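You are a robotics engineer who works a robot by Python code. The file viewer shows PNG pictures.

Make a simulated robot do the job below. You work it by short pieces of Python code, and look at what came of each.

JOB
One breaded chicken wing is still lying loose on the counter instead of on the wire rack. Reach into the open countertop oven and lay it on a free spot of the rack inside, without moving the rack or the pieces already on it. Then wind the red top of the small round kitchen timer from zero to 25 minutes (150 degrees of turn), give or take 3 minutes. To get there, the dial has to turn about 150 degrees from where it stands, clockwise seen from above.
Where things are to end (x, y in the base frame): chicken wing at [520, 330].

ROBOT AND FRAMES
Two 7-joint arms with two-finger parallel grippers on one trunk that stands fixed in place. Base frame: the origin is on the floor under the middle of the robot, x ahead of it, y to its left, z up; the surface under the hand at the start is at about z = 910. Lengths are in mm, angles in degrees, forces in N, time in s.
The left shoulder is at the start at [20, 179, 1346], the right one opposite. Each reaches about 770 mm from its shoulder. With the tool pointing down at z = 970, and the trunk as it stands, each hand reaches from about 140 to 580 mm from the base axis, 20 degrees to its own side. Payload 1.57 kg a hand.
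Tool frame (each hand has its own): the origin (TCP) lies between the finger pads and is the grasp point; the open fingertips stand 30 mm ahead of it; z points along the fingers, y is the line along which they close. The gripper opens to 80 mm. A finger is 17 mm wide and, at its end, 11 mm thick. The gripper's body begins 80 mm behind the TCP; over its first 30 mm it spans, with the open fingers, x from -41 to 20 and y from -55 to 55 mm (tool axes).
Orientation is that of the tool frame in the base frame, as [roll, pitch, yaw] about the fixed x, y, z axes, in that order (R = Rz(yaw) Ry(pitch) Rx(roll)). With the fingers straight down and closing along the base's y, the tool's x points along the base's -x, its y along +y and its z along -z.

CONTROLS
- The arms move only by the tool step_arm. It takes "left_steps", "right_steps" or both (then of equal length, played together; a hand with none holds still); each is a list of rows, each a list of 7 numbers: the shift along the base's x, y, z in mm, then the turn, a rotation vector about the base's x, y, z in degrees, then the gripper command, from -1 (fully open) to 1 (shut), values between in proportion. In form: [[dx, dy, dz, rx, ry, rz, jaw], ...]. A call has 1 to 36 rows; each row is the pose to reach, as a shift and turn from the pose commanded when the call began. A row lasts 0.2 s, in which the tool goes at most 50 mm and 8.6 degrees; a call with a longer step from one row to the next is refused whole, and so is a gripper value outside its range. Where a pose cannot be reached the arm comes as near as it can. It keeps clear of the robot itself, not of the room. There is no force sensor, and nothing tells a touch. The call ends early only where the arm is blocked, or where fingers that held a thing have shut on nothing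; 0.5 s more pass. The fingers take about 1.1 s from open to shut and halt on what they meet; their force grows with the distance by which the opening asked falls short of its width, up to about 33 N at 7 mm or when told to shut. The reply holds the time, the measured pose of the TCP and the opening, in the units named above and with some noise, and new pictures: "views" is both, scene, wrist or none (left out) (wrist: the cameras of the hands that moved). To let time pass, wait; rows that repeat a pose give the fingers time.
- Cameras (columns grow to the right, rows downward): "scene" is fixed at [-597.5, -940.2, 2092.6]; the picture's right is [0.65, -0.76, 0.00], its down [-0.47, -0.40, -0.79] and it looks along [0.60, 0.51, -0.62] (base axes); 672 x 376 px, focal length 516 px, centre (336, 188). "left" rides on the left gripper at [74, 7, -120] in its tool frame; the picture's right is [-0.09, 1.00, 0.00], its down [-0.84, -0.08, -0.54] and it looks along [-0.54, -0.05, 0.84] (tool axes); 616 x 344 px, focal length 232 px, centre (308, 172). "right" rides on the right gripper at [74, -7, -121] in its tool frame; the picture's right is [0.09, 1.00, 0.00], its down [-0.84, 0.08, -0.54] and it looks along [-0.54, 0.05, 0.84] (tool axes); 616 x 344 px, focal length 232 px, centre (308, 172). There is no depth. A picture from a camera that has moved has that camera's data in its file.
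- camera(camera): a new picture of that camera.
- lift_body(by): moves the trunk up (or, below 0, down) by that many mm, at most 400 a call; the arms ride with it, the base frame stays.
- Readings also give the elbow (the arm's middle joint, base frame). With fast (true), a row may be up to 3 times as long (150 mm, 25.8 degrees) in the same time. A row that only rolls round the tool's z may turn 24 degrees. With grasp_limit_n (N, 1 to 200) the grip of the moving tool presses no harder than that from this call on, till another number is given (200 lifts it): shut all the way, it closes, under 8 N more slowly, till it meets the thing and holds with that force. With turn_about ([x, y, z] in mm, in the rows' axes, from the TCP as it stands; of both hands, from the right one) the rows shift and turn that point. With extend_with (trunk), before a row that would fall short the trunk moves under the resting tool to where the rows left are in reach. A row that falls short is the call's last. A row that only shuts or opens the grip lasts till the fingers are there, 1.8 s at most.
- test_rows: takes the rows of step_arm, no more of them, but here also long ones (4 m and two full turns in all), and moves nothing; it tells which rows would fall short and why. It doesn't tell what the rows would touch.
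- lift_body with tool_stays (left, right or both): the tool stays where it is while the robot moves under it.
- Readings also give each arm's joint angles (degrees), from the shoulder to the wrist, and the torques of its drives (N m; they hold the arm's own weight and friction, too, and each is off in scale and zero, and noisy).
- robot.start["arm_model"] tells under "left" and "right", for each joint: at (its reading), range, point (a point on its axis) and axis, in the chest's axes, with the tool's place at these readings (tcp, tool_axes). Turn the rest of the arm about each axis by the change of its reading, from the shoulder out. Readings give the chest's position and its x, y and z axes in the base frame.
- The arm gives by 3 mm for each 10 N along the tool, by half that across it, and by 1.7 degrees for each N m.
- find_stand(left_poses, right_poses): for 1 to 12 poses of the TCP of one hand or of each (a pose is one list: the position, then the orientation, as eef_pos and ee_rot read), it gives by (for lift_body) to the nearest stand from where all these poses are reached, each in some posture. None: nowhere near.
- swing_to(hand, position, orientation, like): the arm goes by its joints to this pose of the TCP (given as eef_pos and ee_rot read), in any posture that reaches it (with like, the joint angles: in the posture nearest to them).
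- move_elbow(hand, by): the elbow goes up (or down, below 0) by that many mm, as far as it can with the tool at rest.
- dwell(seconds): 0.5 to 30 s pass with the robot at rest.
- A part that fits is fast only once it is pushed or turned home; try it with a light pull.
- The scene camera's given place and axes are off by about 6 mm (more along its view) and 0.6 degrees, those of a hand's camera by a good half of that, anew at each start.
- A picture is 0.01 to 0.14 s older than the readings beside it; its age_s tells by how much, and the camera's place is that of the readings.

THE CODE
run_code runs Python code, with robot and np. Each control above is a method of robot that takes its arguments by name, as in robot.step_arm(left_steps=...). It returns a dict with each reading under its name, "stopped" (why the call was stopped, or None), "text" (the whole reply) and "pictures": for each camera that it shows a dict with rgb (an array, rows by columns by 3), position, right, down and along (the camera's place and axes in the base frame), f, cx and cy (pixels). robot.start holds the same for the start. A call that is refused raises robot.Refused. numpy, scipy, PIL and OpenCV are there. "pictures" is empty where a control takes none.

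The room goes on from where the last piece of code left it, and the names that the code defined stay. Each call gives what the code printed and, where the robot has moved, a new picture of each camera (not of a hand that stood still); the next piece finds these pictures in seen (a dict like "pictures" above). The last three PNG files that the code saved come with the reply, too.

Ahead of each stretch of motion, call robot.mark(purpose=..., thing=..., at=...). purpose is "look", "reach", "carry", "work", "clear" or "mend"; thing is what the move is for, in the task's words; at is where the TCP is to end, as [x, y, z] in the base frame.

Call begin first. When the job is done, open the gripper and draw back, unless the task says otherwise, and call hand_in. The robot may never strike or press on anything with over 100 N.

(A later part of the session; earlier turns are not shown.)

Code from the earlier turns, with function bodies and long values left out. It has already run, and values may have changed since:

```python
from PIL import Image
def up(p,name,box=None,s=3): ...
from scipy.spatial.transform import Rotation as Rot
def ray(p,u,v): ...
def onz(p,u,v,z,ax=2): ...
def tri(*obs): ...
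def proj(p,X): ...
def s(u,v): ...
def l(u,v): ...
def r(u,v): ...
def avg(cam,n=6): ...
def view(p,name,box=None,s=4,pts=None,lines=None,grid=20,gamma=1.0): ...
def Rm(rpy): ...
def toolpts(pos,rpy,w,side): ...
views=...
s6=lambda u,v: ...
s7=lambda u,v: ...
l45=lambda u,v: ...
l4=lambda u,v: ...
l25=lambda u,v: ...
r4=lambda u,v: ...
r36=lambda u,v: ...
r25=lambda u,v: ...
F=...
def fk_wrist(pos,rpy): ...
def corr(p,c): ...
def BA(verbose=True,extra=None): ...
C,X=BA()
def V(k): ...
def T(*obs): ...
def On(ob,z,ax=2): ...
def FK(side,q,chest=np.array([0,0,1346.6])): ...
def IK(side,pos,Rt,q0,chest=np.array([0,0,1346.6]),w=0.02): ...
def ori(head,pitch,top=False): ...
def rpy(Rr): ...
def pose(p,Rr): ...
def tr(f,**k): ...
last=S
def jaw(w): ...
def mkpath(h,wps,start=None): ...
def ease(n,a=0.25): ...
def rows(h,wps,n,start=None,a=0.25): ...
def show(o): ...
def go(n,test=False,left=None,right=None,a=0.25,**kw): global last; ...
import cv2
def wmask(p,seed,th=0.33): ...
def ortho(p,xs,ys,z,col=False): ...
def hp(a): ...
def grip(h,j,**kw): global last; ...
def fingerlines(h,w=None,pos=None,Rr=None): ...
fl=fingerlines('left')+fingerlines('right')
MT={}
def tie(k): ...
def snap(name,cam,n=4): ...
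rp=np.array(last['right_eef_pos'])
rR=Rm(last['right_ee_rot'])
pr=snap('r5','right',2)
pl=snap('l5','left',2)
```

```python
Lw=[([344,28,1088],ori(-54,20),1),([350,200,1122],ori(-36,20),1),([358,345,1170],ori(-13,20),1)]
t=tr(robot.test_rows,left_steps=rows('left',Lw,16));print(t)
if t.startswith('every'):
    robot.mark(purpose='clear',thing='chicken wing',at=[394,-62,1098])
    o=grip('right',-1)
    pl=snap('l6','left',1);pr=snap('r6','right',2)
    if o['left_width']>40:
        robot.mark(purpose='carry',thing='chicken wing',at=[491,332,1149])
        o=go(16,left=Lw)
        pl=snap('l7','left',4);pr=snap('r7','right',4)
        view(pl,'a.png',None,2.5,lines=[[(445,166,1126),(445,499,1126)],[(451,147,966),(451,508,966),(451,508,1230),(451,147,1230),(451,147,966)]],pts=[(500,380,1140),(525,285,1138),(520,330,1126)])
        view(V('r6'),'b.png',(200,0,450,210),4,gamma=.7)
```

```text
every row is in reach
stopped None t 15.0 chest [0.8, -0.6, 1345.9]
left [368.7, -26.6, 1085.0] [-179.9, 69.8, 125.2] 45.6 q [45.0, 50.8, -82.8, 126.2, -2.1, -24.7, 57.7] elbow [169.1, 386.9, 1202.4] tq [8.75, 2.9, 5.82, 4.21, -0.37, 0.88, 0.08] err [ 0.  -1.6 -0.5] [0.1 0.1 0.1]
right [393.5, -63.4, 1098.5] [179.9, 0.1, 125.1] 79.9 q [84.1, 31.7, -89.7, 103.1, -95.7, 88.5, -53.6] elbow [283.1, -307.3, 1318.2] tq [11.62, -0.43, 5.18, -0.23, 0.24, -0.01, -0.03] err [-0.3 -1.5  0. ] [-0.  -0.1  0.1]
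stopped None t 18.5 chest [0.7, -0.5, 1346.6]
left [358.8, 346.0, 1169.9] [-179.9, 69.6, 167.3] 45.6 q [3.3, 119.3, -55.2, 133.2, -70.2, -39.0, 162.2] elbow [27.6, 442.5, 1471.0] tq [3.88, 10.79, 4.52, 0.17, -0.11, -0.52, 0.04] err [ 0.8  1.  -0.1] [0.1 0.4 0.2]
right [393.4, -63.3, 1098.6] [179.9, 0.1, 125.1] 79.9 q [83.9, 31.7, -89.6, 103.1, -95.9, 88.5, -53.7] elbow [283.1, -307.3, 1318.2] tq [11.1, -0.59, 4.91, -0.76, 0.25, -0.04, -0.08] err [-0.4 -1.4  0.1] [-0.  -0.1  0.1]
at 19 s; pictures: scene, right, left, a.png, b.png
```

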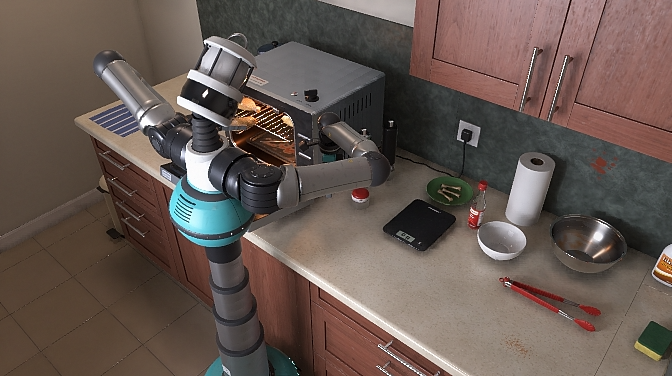

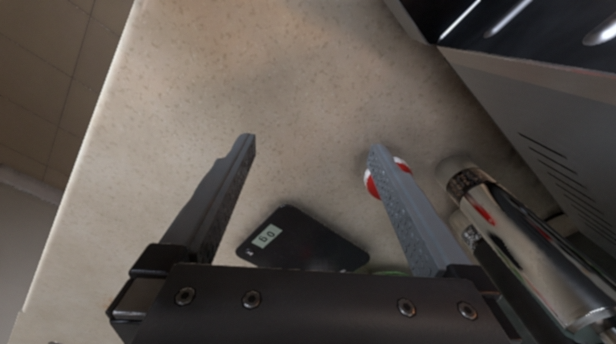

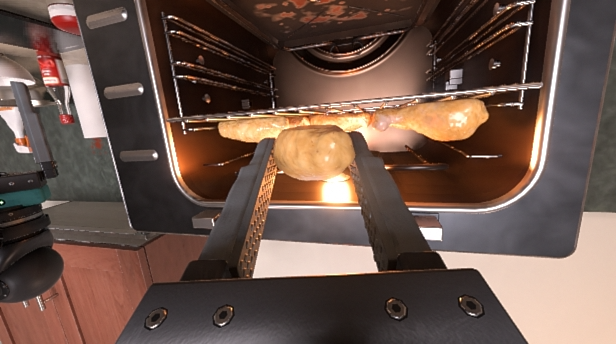

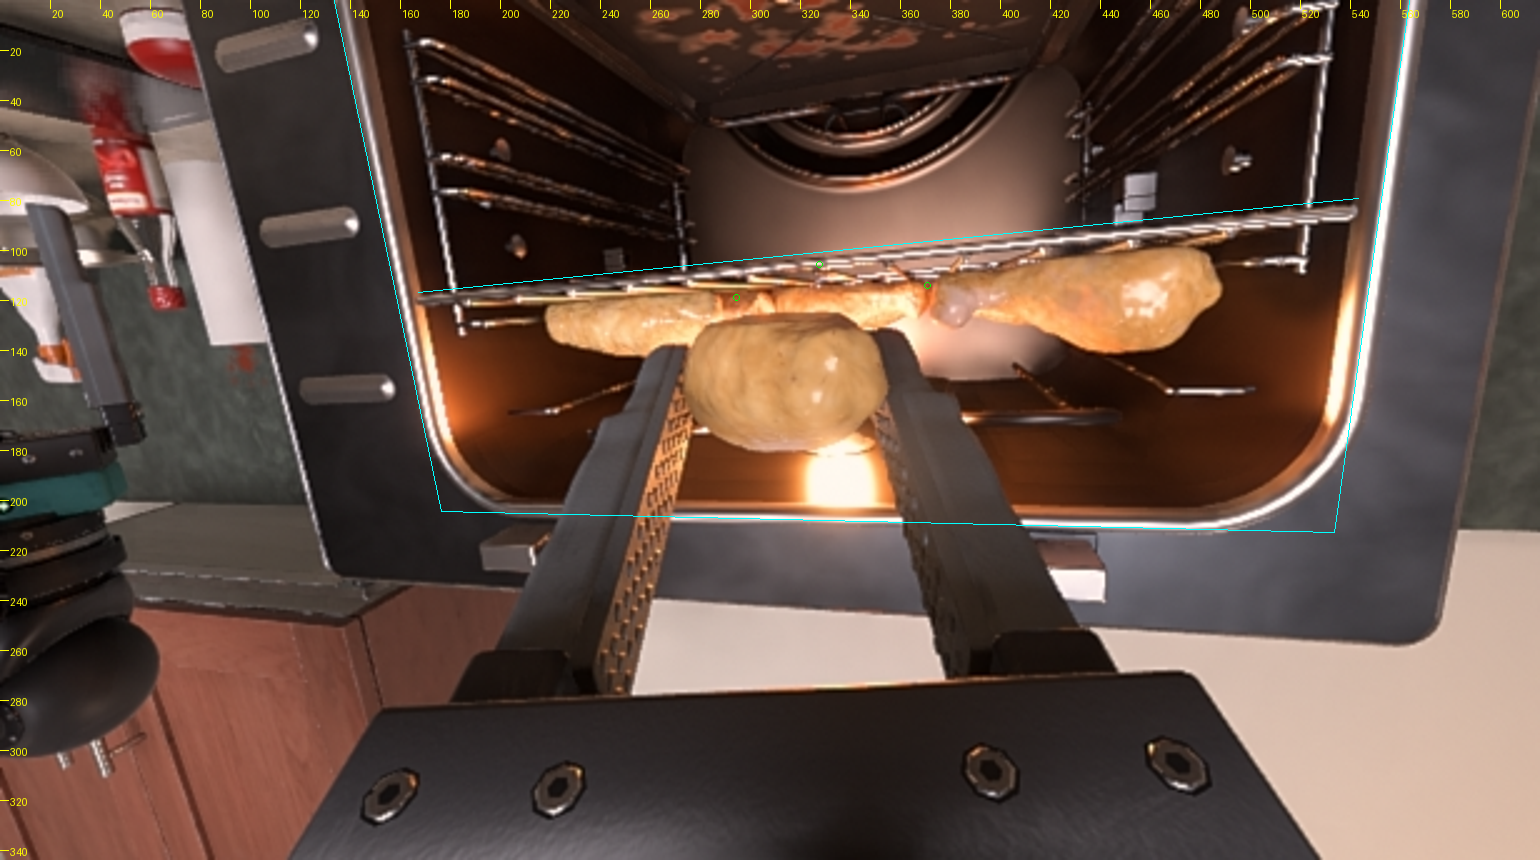

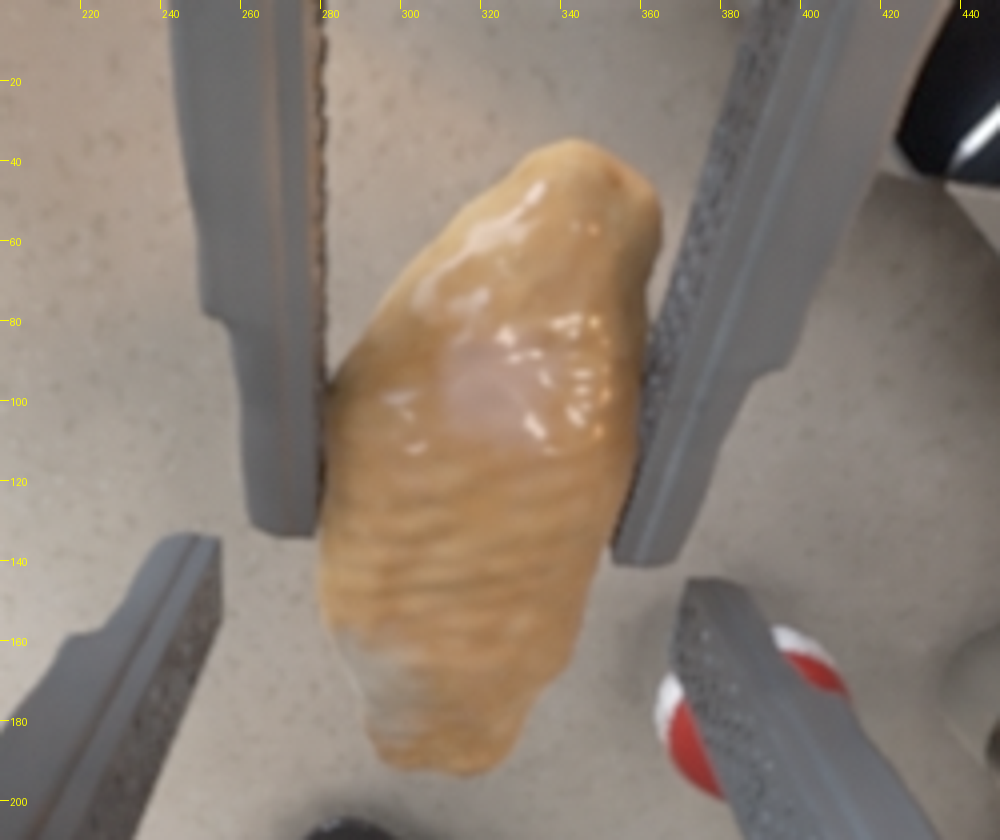

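```python
view(pl,'a.png',(200,70,420,170),7,grid=10)
view(pl,'b.png',(380,50,560,160),7,grid=10)
l7=lambda u,v:('l7',u/2.5,v/2.5)
print('rack corners',T(l7(1352,211),l4(1408,236)),T(l7(422,299),l4(560,288),r36(1335,515)))
print('bars',T(l7(347,388),*F['b1']),T(l7(310,228),*F['b2']),T(l7(268,47),*F['b3']))
for x in (500,520,540): print(x,On(l7(935,300),x,0),On(l7(718,305),x,0),On(l7(545,320),x,0),On(l7(1222,290),x,0),On(l7(1150,250),x,0),On(l7(1140,352),x,0))
a=ortho(V('s4'),np.arange(600,430,-.2),np.arange(520,150,-.25),1132,True)
Image.fromarray(np.clip(a,0,255).astype(np.uint8)).save('c.png')
```

```text
rack corners (array([ 445.5,  498.1, 1129.1]), [0.1, 0.1]) (array([ 444.4,  165.3, 1127.8]), [2.0, 1.7, 0.5])
bars (array([ 452.6,  102.6, 1166.9]), [0.9, 0.7, 0.5, 0.9]) (array([ 452.5,  102.4, 1091.6]), [1.2, 0.2, 0.9, 0.6]) (array([ 452.8,  101.9, 1015.5]), [1.5, 0.9, 0.7])
500 [ 500.   383.2 1146.5] [ 500.   283.5 1141.3] [ 500.   187.5 1142. ] [ 500.   490.2 1150.7] [ 500.   464.7 1133.3] [ 500.   463.3 1173.2]
520 [ 520.   383.5 1146.8] [ 520.   276.3 1141.3] [ 520.   173.2 1142. ] [ 520.   498.4 1151.3] [ 520.   471.  1132.7] [ 520.   469.5 1175.6]
540 [ 540.   383.7 1147.1] [ 540.   269.2 1141.2] [ 540.   158.9 1142. ] [ 540.   506.7 1152. ] [ 540.   477.4 1132. ] [ 540.   475.8 1177.9]
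at 19 s; pictures: a.png, b.png, c.png
```

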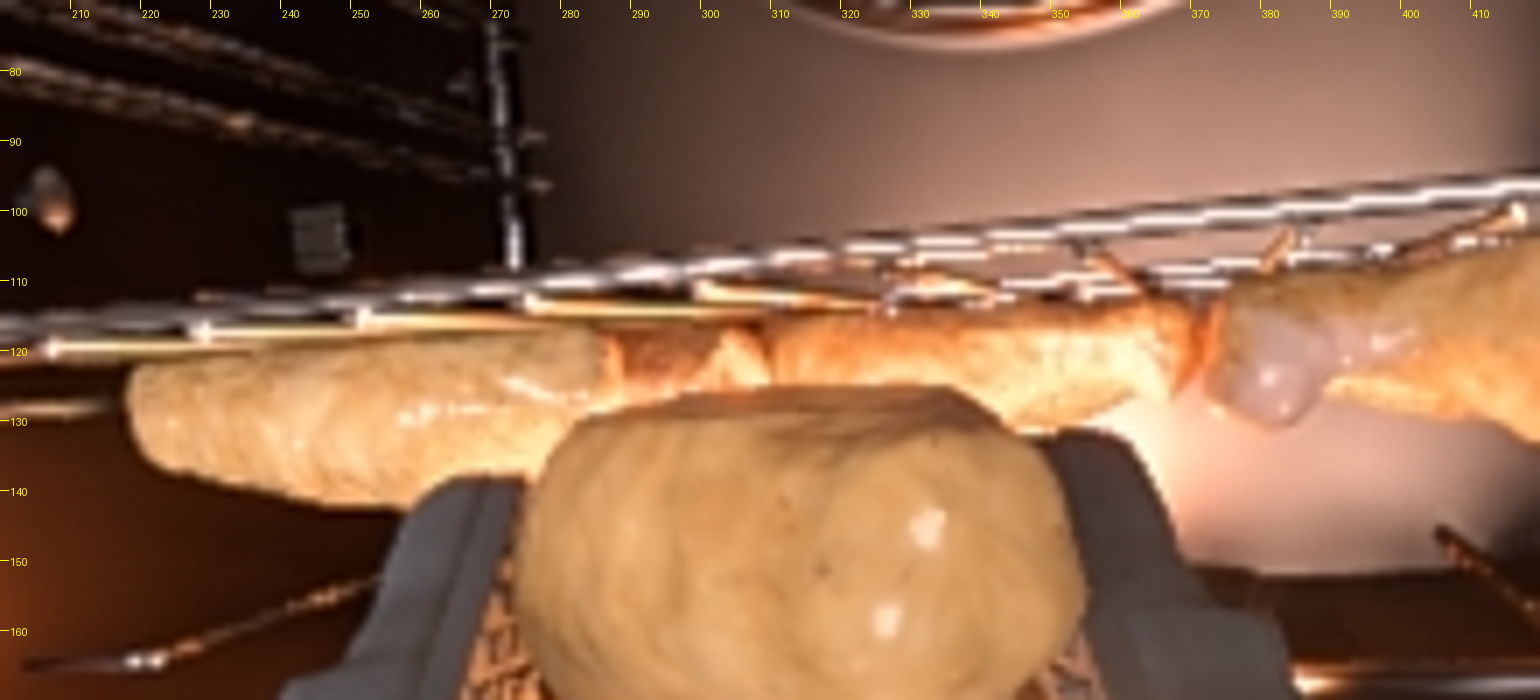

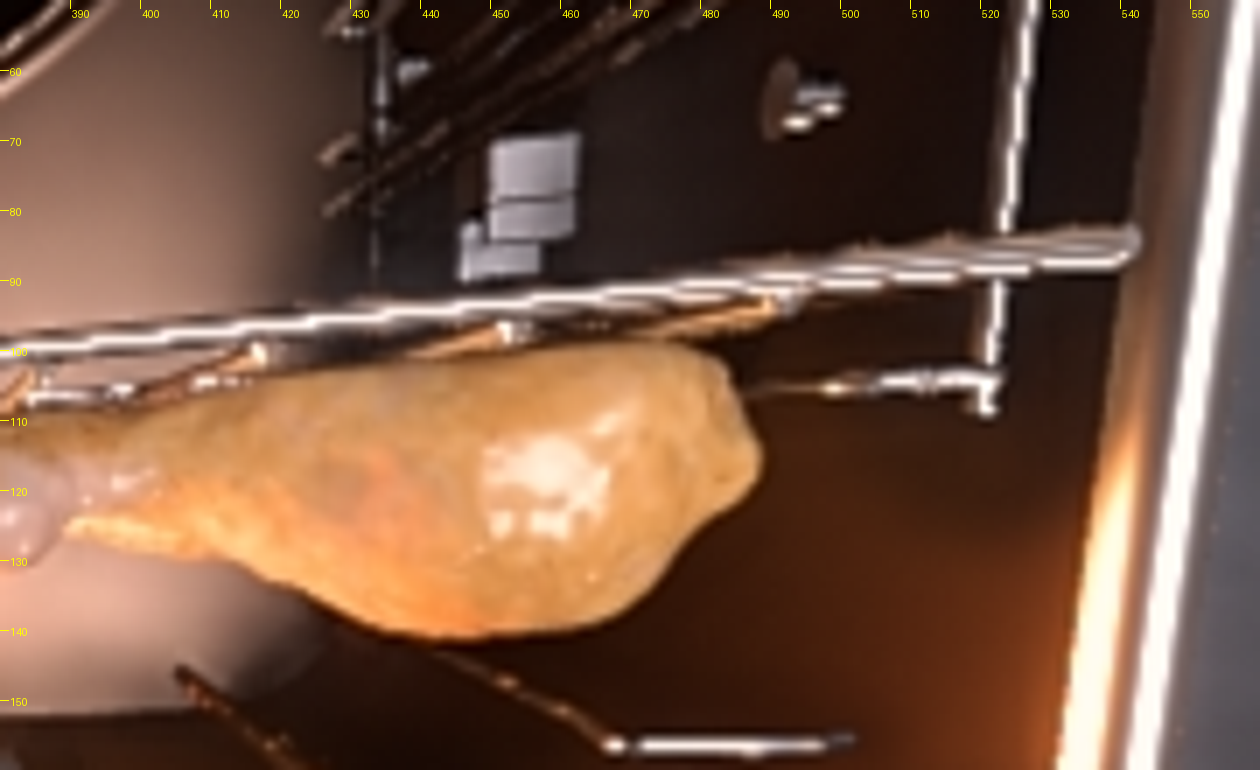

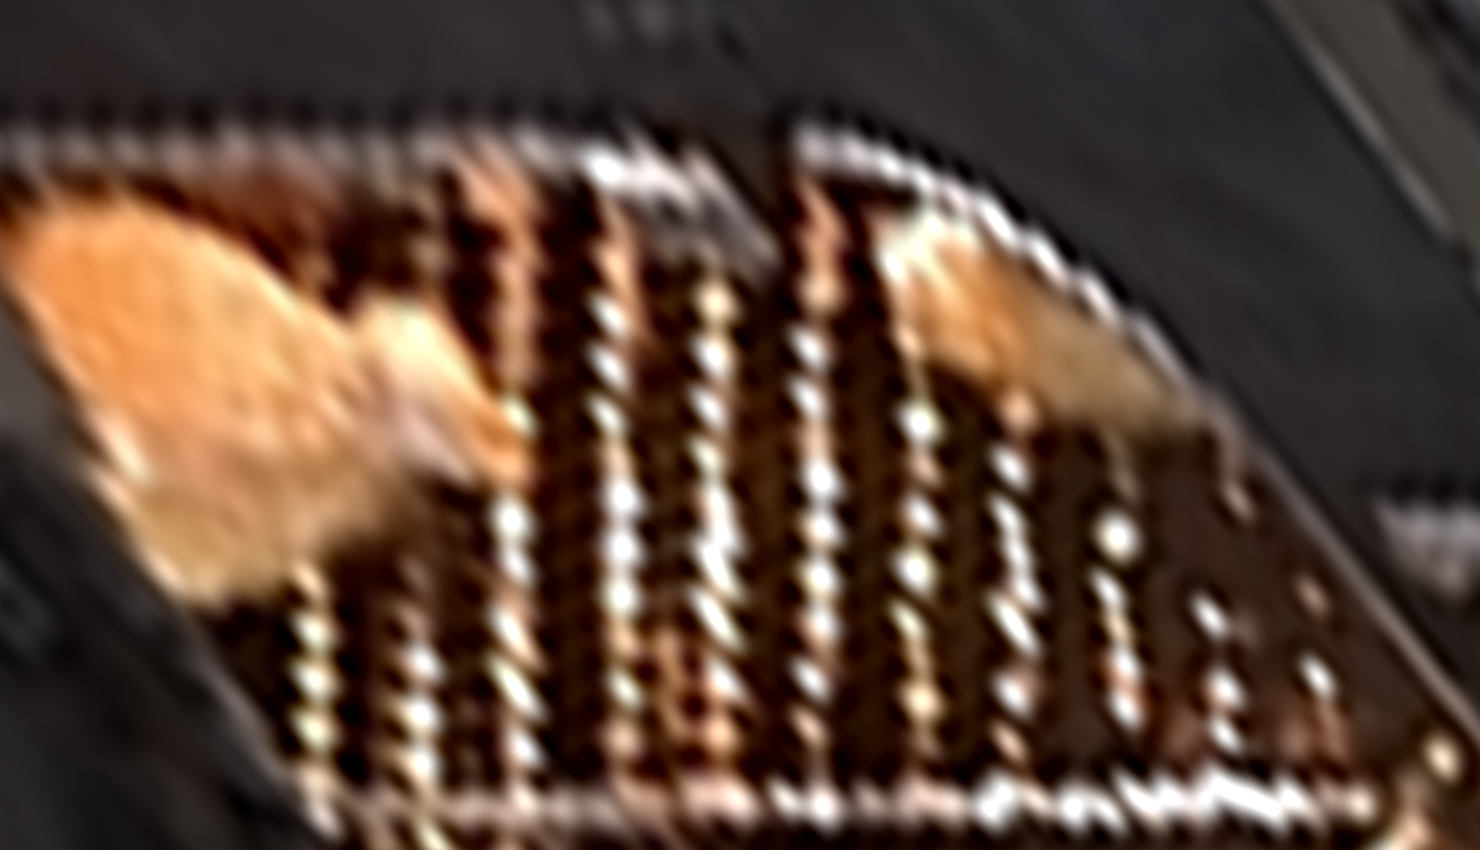

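```python
Lw=[([415,331,1170],ori(-3,20),1),([480,329,1166],ori(0,20),1)]
t=tr(robot.test_rows,left_steps=rows('left',Lw,9));print(t)
if t.startswith('every'):
    robot.mark(purpose='carry',thing='chicken wing',at=[491,329,1155])
    o=go(9,left=Lw)
    pl=snap('l8','left',4);ps=snap('s8','scene',4)
    view(pl,'a.png',(130,50,500,210),4,grid=10,lines=[[(445,y,1133),(700,y,1133)] for y in(316,341.5)])
    view(ps,'c.png',(215,70,335,180),8,grid=10,pts=[[520,330,1133]])
```

```text
every row is in reach
stopped None t 20.6 chest [0.9, -0.5, 1346.1]
left [479.3, 330.1, 1165.9] [-180.0, 69.7, 180.0] 45.6 q [-41.7, 109.2, 8.4, 122.1, -18.4, -40.6, 123.5] elbow [106.7, 456.2, 1402.8] tq [8.85, 8.22, 5.87, 0.42, -0.59, -0.16, 0.09] err [-0.7  1.1 -0.1] [-0.   0.3 -0. ]
right [393.4, -63.0, 1098.5] [179.9, 0.1, 125.1] 79.9 q [84.0, 31.7, -89.6, 103.1, -95.8, 88.6, -53.6] elbow [283.1, -307.3, 1318.2] tq [11.4, -0.78, 4.85, -0.61, 0.25, -0.04, -0.02] err [-0.4 -1.1  0. ] [-0.  -0.1  0.1]
at 21 s; pictures: scene, left, a.png, c.png
```

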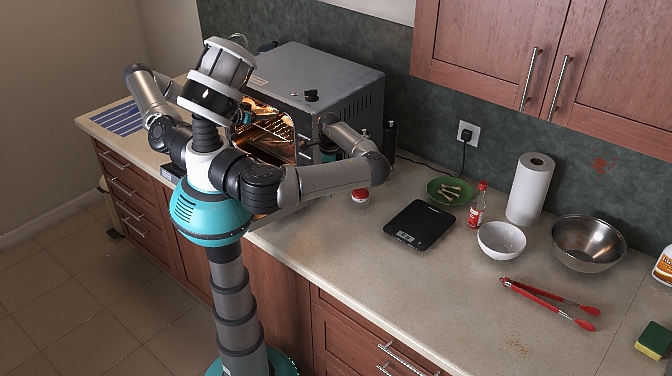

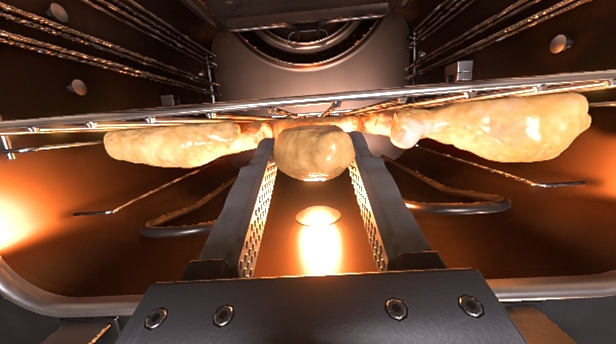

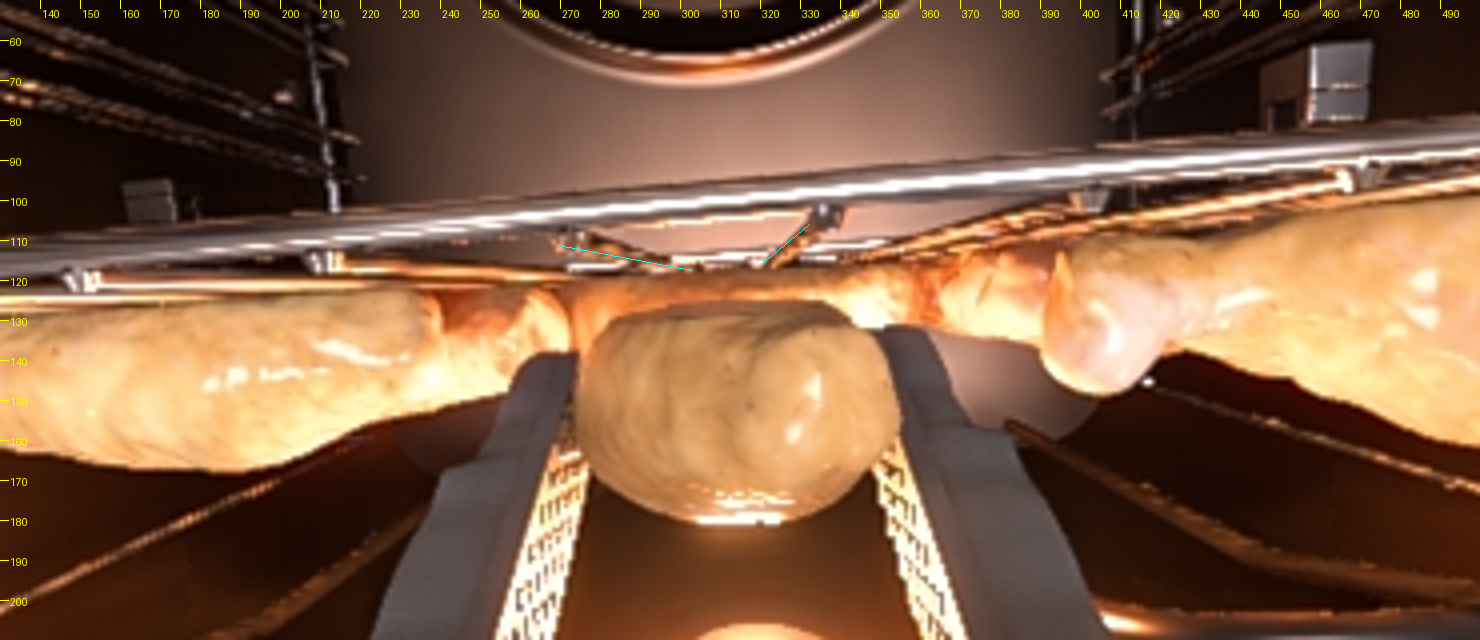

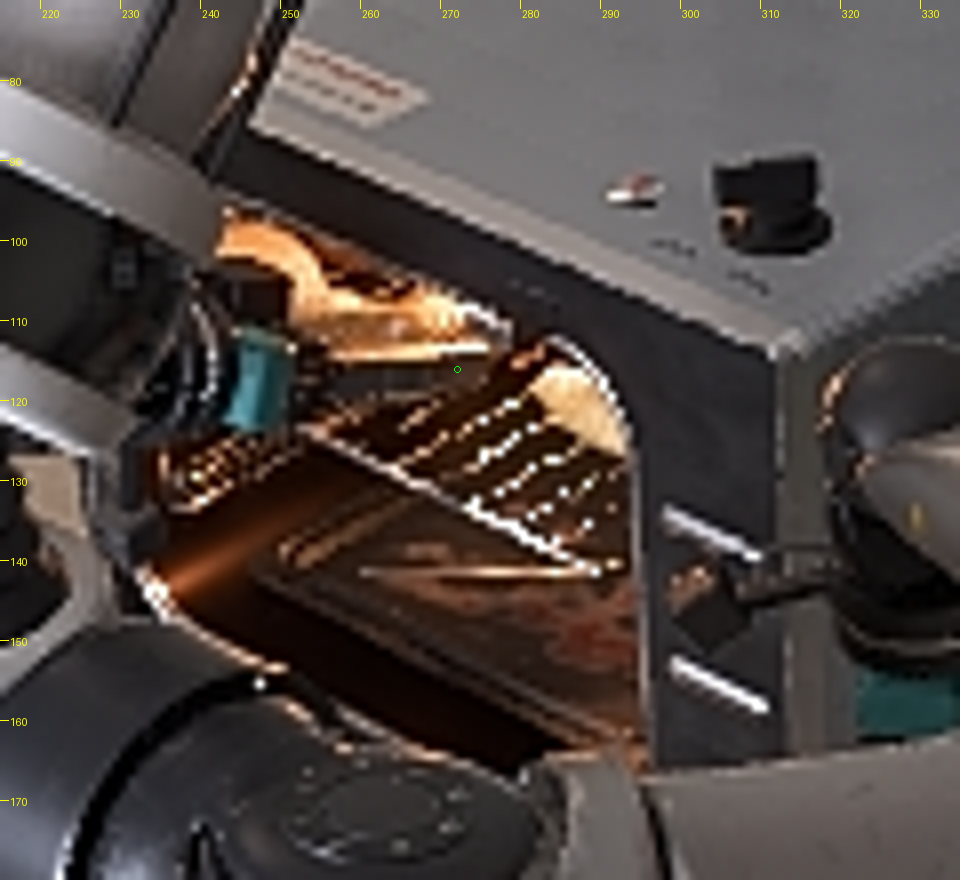

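```python
l7z=lambda u,v:('l7',200+u/7,70+v/7); l8=lambda u,v:('l8',130+u/4,50+v/4)
print('right piece end',T(l7z(612,365),l8(441,318)))
print('2nd piece end',T(l7z(768,375),l8(570,335)))
print('rear mid left end',T(l7z(1190,345),l8(922,295)))
print('drum tip',T(l7z(1210,395),l8(1042,345)))
print('drum big end',T(('l7',380+762/7,50+460/7),('l8',591,118)))
print('right piece far end',T(l7z(128,400),('l8',103,138)))
for x in(590,620,650): print(x,On(l8(740,272),x,0),On(l7z(950,308),x,0))
print('wing bottom',[On(l8(u,v),x,0) for u,v,x in[(660,306,505),(790,299,505),(720,302,540)]])
print('wire',[On(l8(u,v),446,0) for u,v in[(572,240),(572,253),(825,215),(825,228)]])
```

```text
right piece end (array([ 486. ,  289.2, 1140.7]), [0.9, 0.9])
2nd piece end (array([ 566.3,  293.8, 1146.6]), [0.8, 0.8])
rear mid left end (array([ 587.5,  378.9, 1145.7]), [0.7, 0.7])
drum tip (array([ 501.7,  382. , 1152.6]), [0.7, 0.7])
drum big end (array([ 481.6,  482.7, 1149.1]), [0.8, 0.8])
right piece far end (array([ 517.6,  175.6, 1139.8]), [1.0, 1.0])
590 [ 590.   333.9 1135.8] [ 590.   329.3 1134.9]
620 [ 620.   333.9 1135.6] [ 620.   325.2 1134.3]
650 [ 650.   333.8 1135.3] [ 650.   321.  1133.7]
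wing bottom [array([ 505. ,  320.5, 1141. ]), array([ 505. ,  342. , 1141.5]), array([ 540. ,  329.6, 1141.9])]
wire [array([ 446. ,  317.3, 1132.6]), array([ 446. ,  317.2, 1133.8]), array([ 446. ,  343.2, 1132.1]), array([ 446. ,  343.1, 1133.4])]
at 21 s; pictures: none, as the robot has not moved
```

```python
def front(p,x,ys,zs):
    Zg,Yg=np.meshgrid(zs,ys,indexing='ij');uv=proj(p,np.stack([np.full(Yg.shape,x),Yg,Zg],-1))-0.5
    return cv2.remap(np.array(p['rgb'],np.float32),uv[0].astype(np.float32),uv[1].astype(np.float32),cv2.INTER_CUBIC)
ys=np.arange(430,240,-.125);zs=np.arange(1170,1125,-.125)
ims=[front(V(k),x,ys,zs) for x in(585,630) for k in('l7','l8')]
a=np.clip(np.vstack(ims),0,255);Image.fromarray((255*(a/255)**2).astype(np.uint8)).save('a.png')
print(V('l7')['position'],V('l8')['position'])
# wire ends as a check of the two poses
print([On(l7z(u,v),446,0)[1].round(1) for u,v in[(52,348),(203,331),(365,316),(532,302),(703,290),(1085,250),(1287,236),(1517,213)]])
print([On(l8(u,v),446,0)[1].round(1) for u,v in[(80,280),(320,261),(572,240),(825,215),(1090,197),(1360,175)]])
print('posts',T(('l7',271.5,85),('l8',210.5,80)),T(('l7',434,70),('l8',414,60)))
print('brackets',T(('l7',456,79),('l8',465,72)),T(('l7',245.5,104),('l8',167,100)))
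```

```text
[ 231.7  379.3 1142.2] [ 348.   334.5 1137.9]
[np.float64(215.0), np.float64(240.9), np.float64(267.0), np.float64(292.3), np.float64(316.7), np.float64(366.6), np.float64(390.6), np.float64(416.2)]
[np.float64(265.0), np.float64(290.8), np.float64(317.3), np.float64(343.2), np.float64(369.6), np.float64(395.7)]
posts (array([ 891. ,  106.7, 1032.9]), [0.1, 0.1]) (array([ 746.4,  495.5, 1062.4]), [4.3, 4.3])
brackets (array([ 615.1,  494.8, 1100.8]), [0.1, 0.1]) (array([ 621.5,  165.1, 1103.1]), [0.9, 0.9])
at 21 s; pictures: a.png
```

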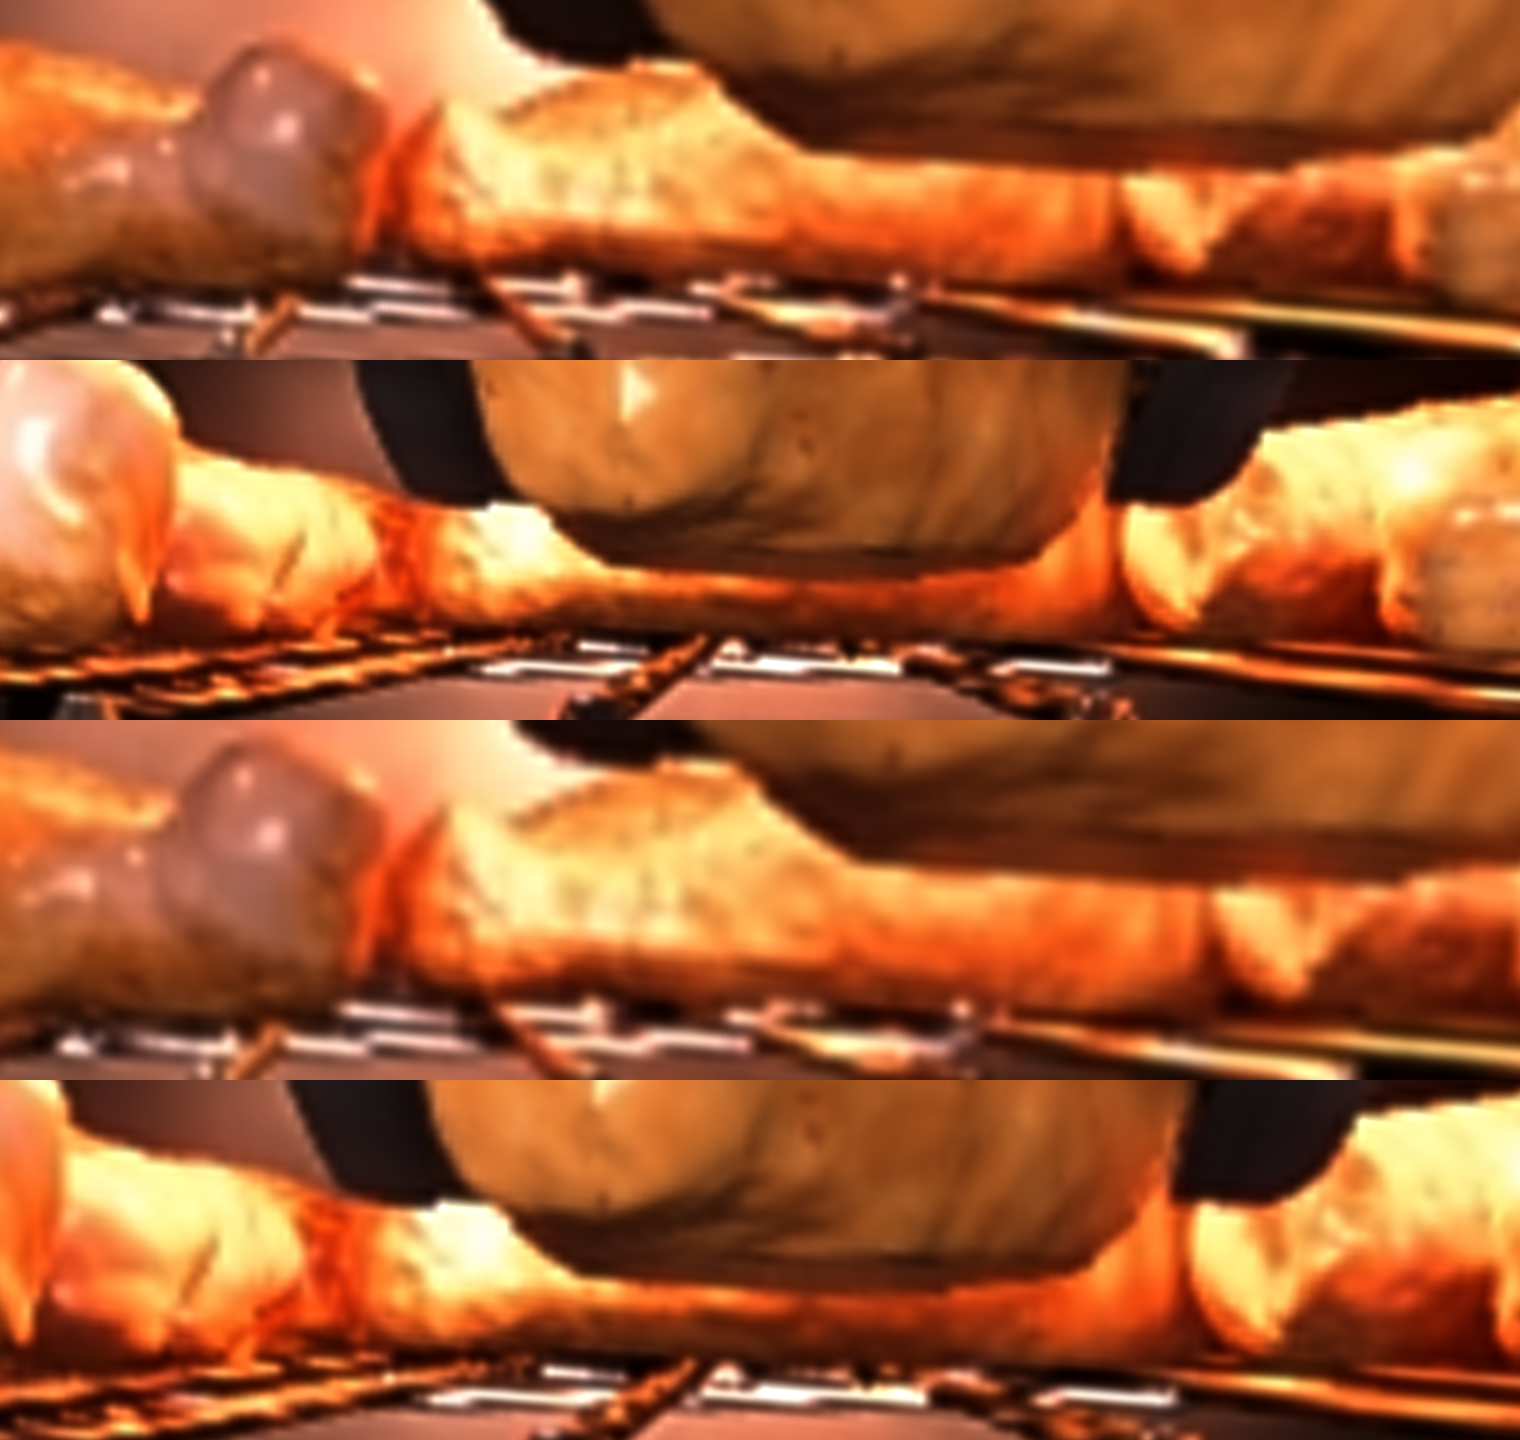

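```python
o_,Rr=views['l6'][2];hd=np.array([np.cos(np.radians(-55)),np.sin(np.radians(-55)),0])
for u,v,z in[(570,138,1079),(470,777,1073),(380,760,1073)]:
    q=On(('r6',200+u/4,v/4),z);print('wing end along/lateral from left TCP',((q-o_)@hd).round(1),((q-o_)@Rr[:,1]).round(1))
robot.mark(purpose='carry',thing='chicken wing',at=[482,329,1158])
o=go(3,left=[([482,329,1157.7],ori(0,20),1)])
pl=snap('l9','left',4)
view(pl,'a.png',(220,80,420,200),7,grid=10,gamma=1.2)
ims=[front(V(k),585,ys,zs) for k in('l7','l8','l9')]
a=np.clip(np.vstack(ims),0,255);Image.fromarray((255*(a/255)**1.6).astype(np.uint8)).save('b.png')
```

```text
wing end along/lateral from left TCP -27.5 6.6
wing end along/lateral from left TCP 80.4 6.2
wing end along/lateral from left TCP 77.8 -11.5
stopped None t 21.5 chest [0.7, -0.6, 1346.1]
left [481.2, 329.7, 1156.8] [179.9, 69.8, 180.0] 45.6 q [-45.4, 109.4, 10.7, 121.0, -20.2, -41.1, 125.0] elbow [111.4, 451.2, 1399.4] tq [7.96, 7.62, 5.84, 0.29, -0.61, -0.24, 0.13] err [-0.8  0.7 -0.9] [0.  0.2 0.1]
right [393.2, -62.9, 1098.5] [179.9, 0.1, 125.1] 79.9 q [84.0, 31.6, -89.5, 103.1, -95.8, 88.6, -53.6] elbow [283.1, -307.3, 1318.2] tq [11.85, -0.51, 5.31, -0.95, 0.16, -0.02, -0.06] err [-0.6 -1.   0. ] [-0.  -0.1  0.1]
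at 22 s; pictures: scene, left, a.png, b.png
```

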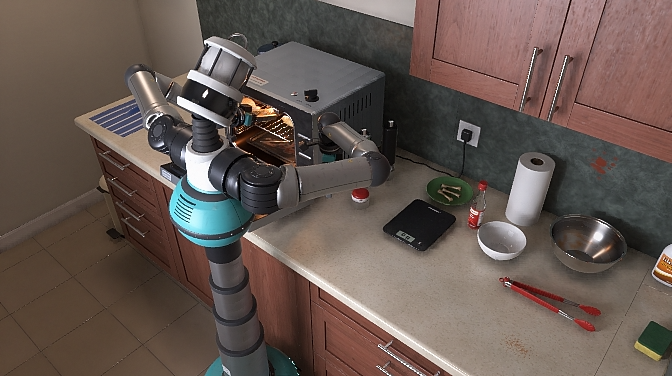

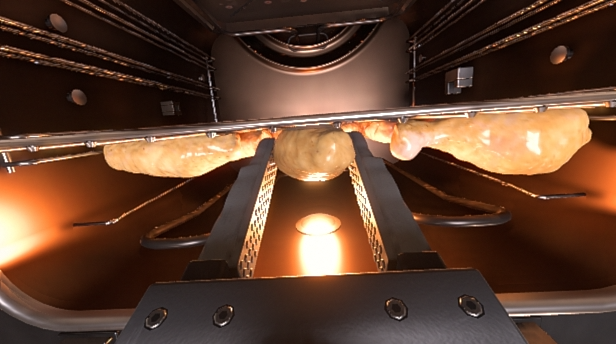

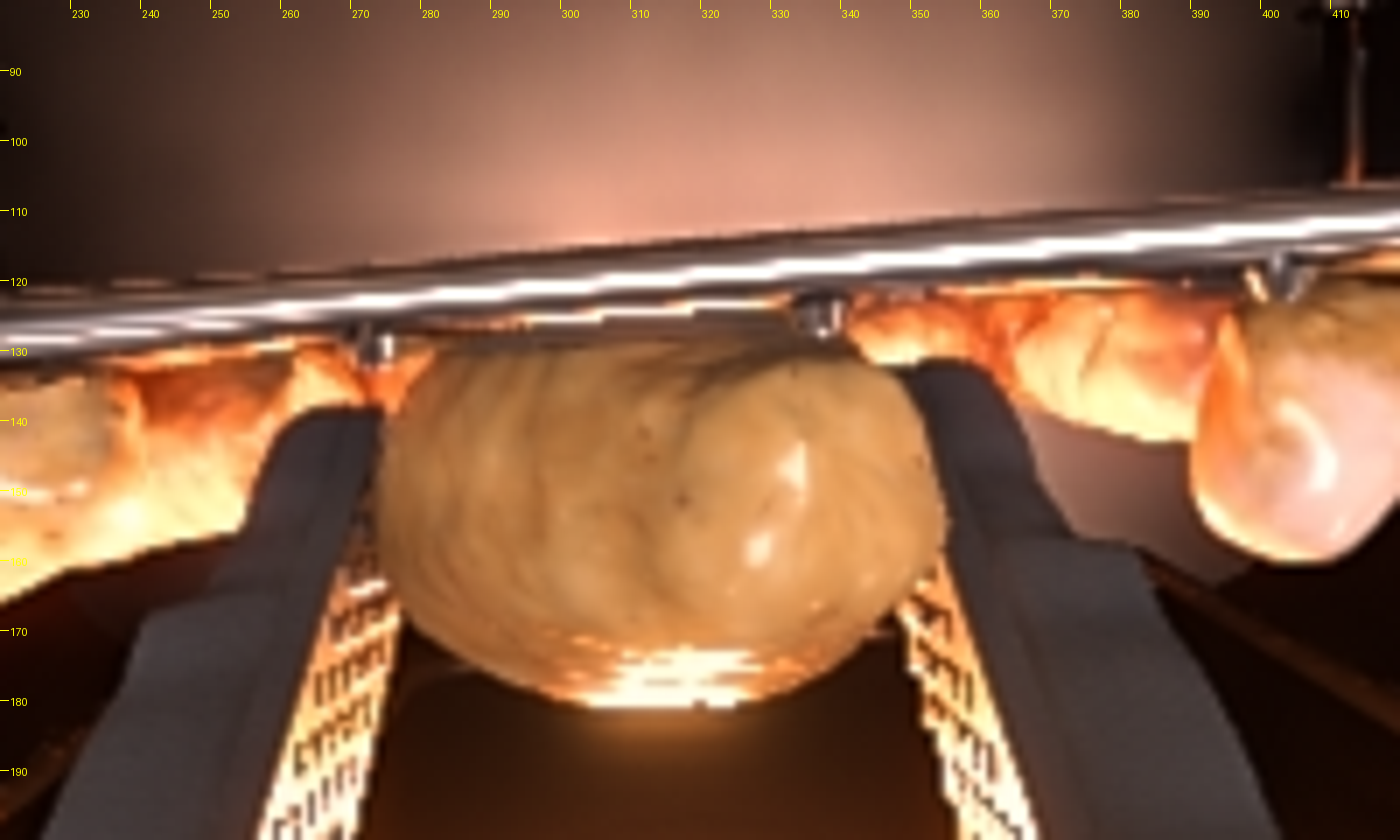

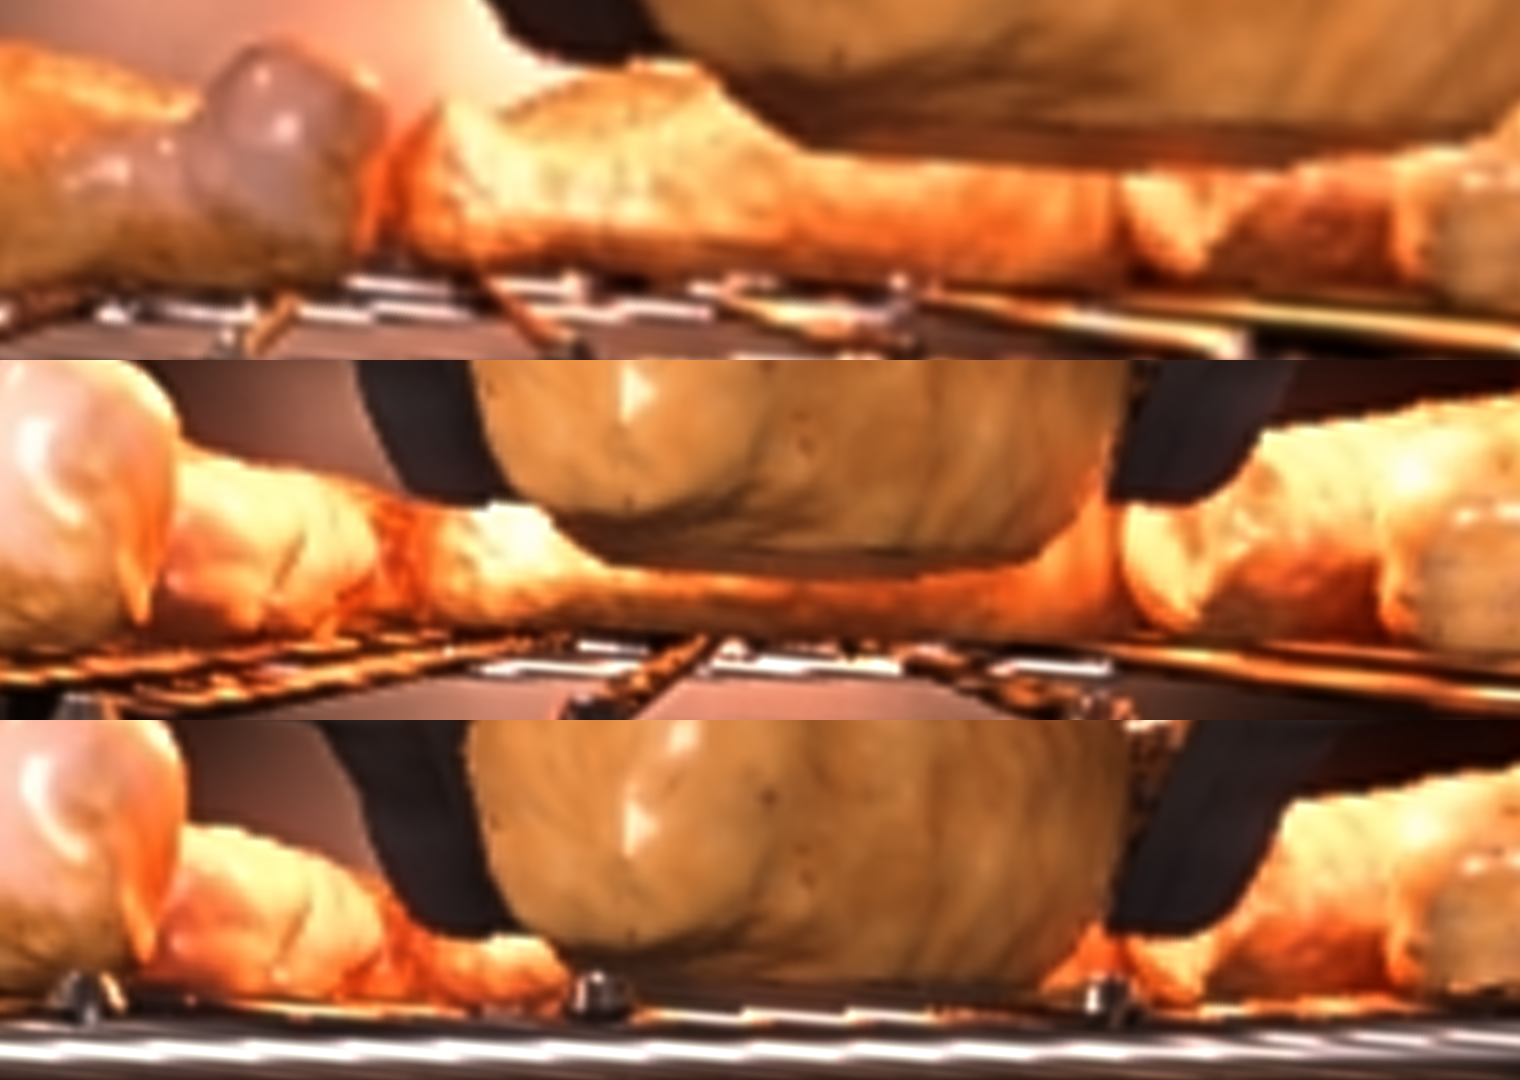

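```python
j=jaw(58)
Lw=[([430,330,1170],ori(0,20),j),([372,335,1178],ori(-6,20),j)]
t=tr(robot.test_rows,left_steps=rows('left',Lw,7));print(t)
if t.startswith('every'):
    robot.mark(purpose='clear',thing='chicken wing',at=[372,335,1178])
    o=grip('left',j)
    pl=snap('l10','left',2)
    view(pl,'a.png',(220,80,420,200),7,grid=10,gamma=1.2)
```

```text
every row is in reach
stopped None t 22.1 chest [0.7, -0.6, 1346.1]
left [481.9, 329.4, 1156.5] [-179.9, 69.9, -180.0] 57.6 q [-45.8, 109.4, 11.0, 120.9, -20.4, -41.3, 125.2] elbow [115.1, 449.9, 1394.6] tq [8.22, 8.15, 5.48, 0.31, -0.38, -0.07, 0.07] err [-0.1  0.4 -1.2] [-0.   0.1 -0.1]
right [393.3, -63.0, 1098.5] [179.9, 0.1, 125.1] 79.9 q [84.0, 31.6, -89.5, 103.1, -95.8, 88.6, -53.6] elbow [283.1, -307.3, 1318.2] tq [11.64, -0.36, 5.06, -0.28, 0.15, -0.06, -0.02] err [-0.5 -1.1  0. ] [-0.  -0.1  0.1]
at 22 s; pictures: scene, left, a.png
```

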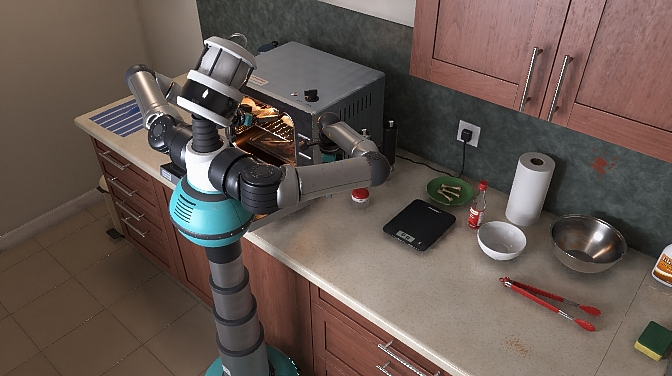

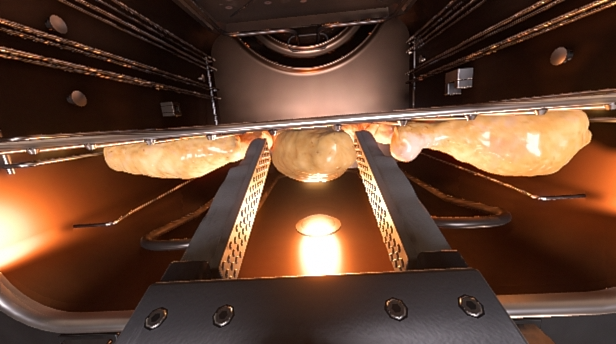

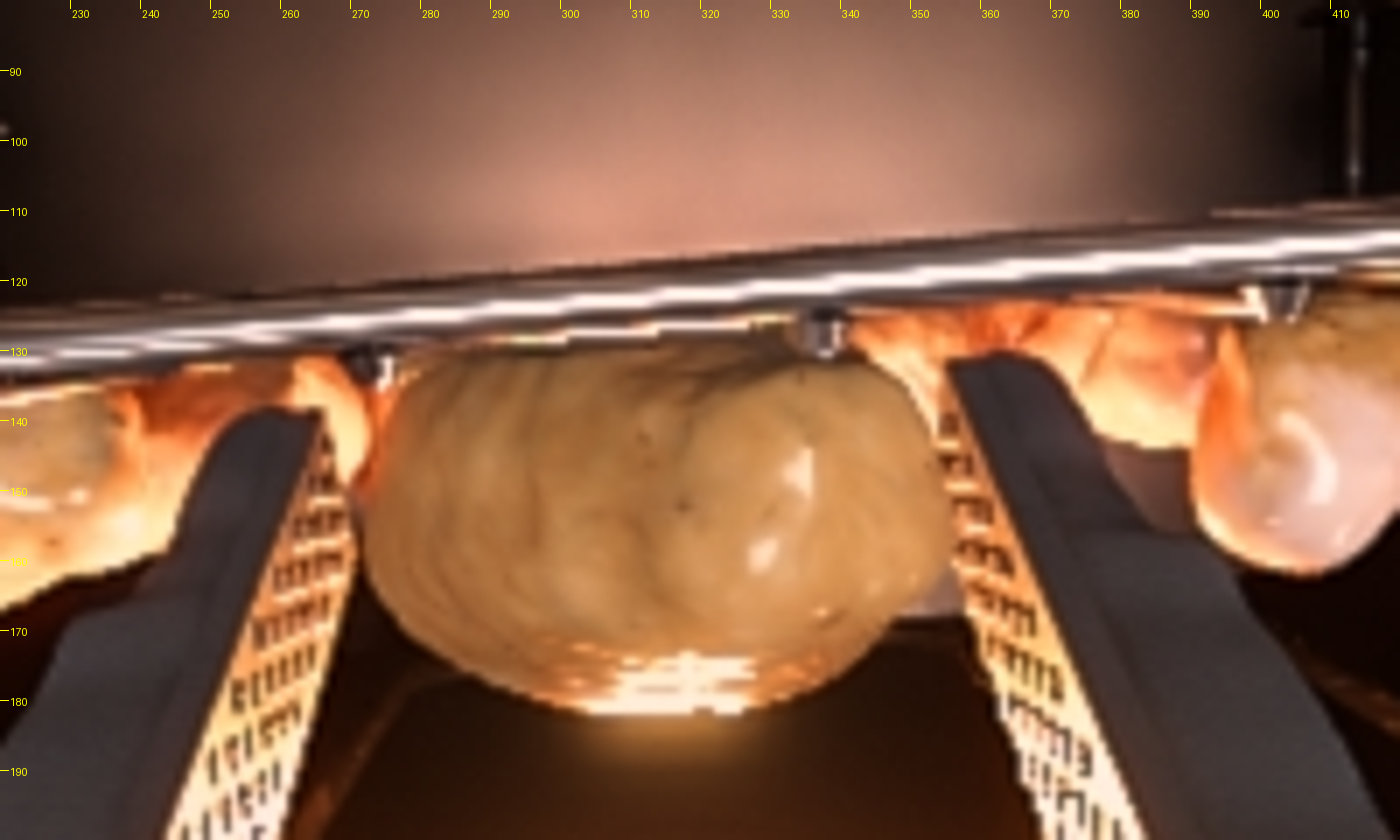

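```python
robot.mark(purpose='clear',thing='chicken wing',at=[365,330,1185])
Lw=[([425,329.5,1173],ori(0,20),j),([365,330,1185],ori(-12,20),-1)]
t=tr(robot.test_rows,left_steps=rows('left',Lw,8));print(t)
if t.startswith('every'):
    o=go(8,left=Lw)
    pl=snap('l11','left',4);ps=snap('s11','scene',5)
    view(pl,'a.png',(140,40,580,230),3.5,grid=20)
    a=np.vstack([ortho(V(k),np.arange(600,430,-.3),np.arange(520,150,-.3),1133,True) for k in('s4','s11')])
    Image.fromarray(np.clip(a,0,255).astype(np.uint8)).save('b.png')
    view(ps,'c.png',(340,175,380,215),20,grid=5)
```

```text
every row is in reach
stopped None t 24.2 chest [0.7, -0.6, 1346.3]
left [364.6, 328.6, 1185.7] [179.7, 70.3, 167.9] 78.6 q [11.9, 117.3, -56.4, 136.8, -60.0, -34.0, 151.7] elbow [13.1, 450.0, 1459.8] tq [2.85, 10.21, 4.66, 0.5, -0.12, -0.32, 0.04] err [-0.4 -1.4  0.7] [ 0.  -0.3  0.2]
right [393.2, -63.0, 1098.5] [179.9, 0.1, 125.1] 79.9 q [83.9, 31.7, -89.6, 103.1, -95.8, 88.6, -53.6] elbow [283.1, -307.3, 1318.2] tq [11.55, -0.58, 4.74, -0.21, 0.18, -0.03, 0.03] err [-0.6 -1.1  0. ] [-0.  -0.1  0.1]
at 24 s; pictures: scene, left, a.png, b.png, c.png
```

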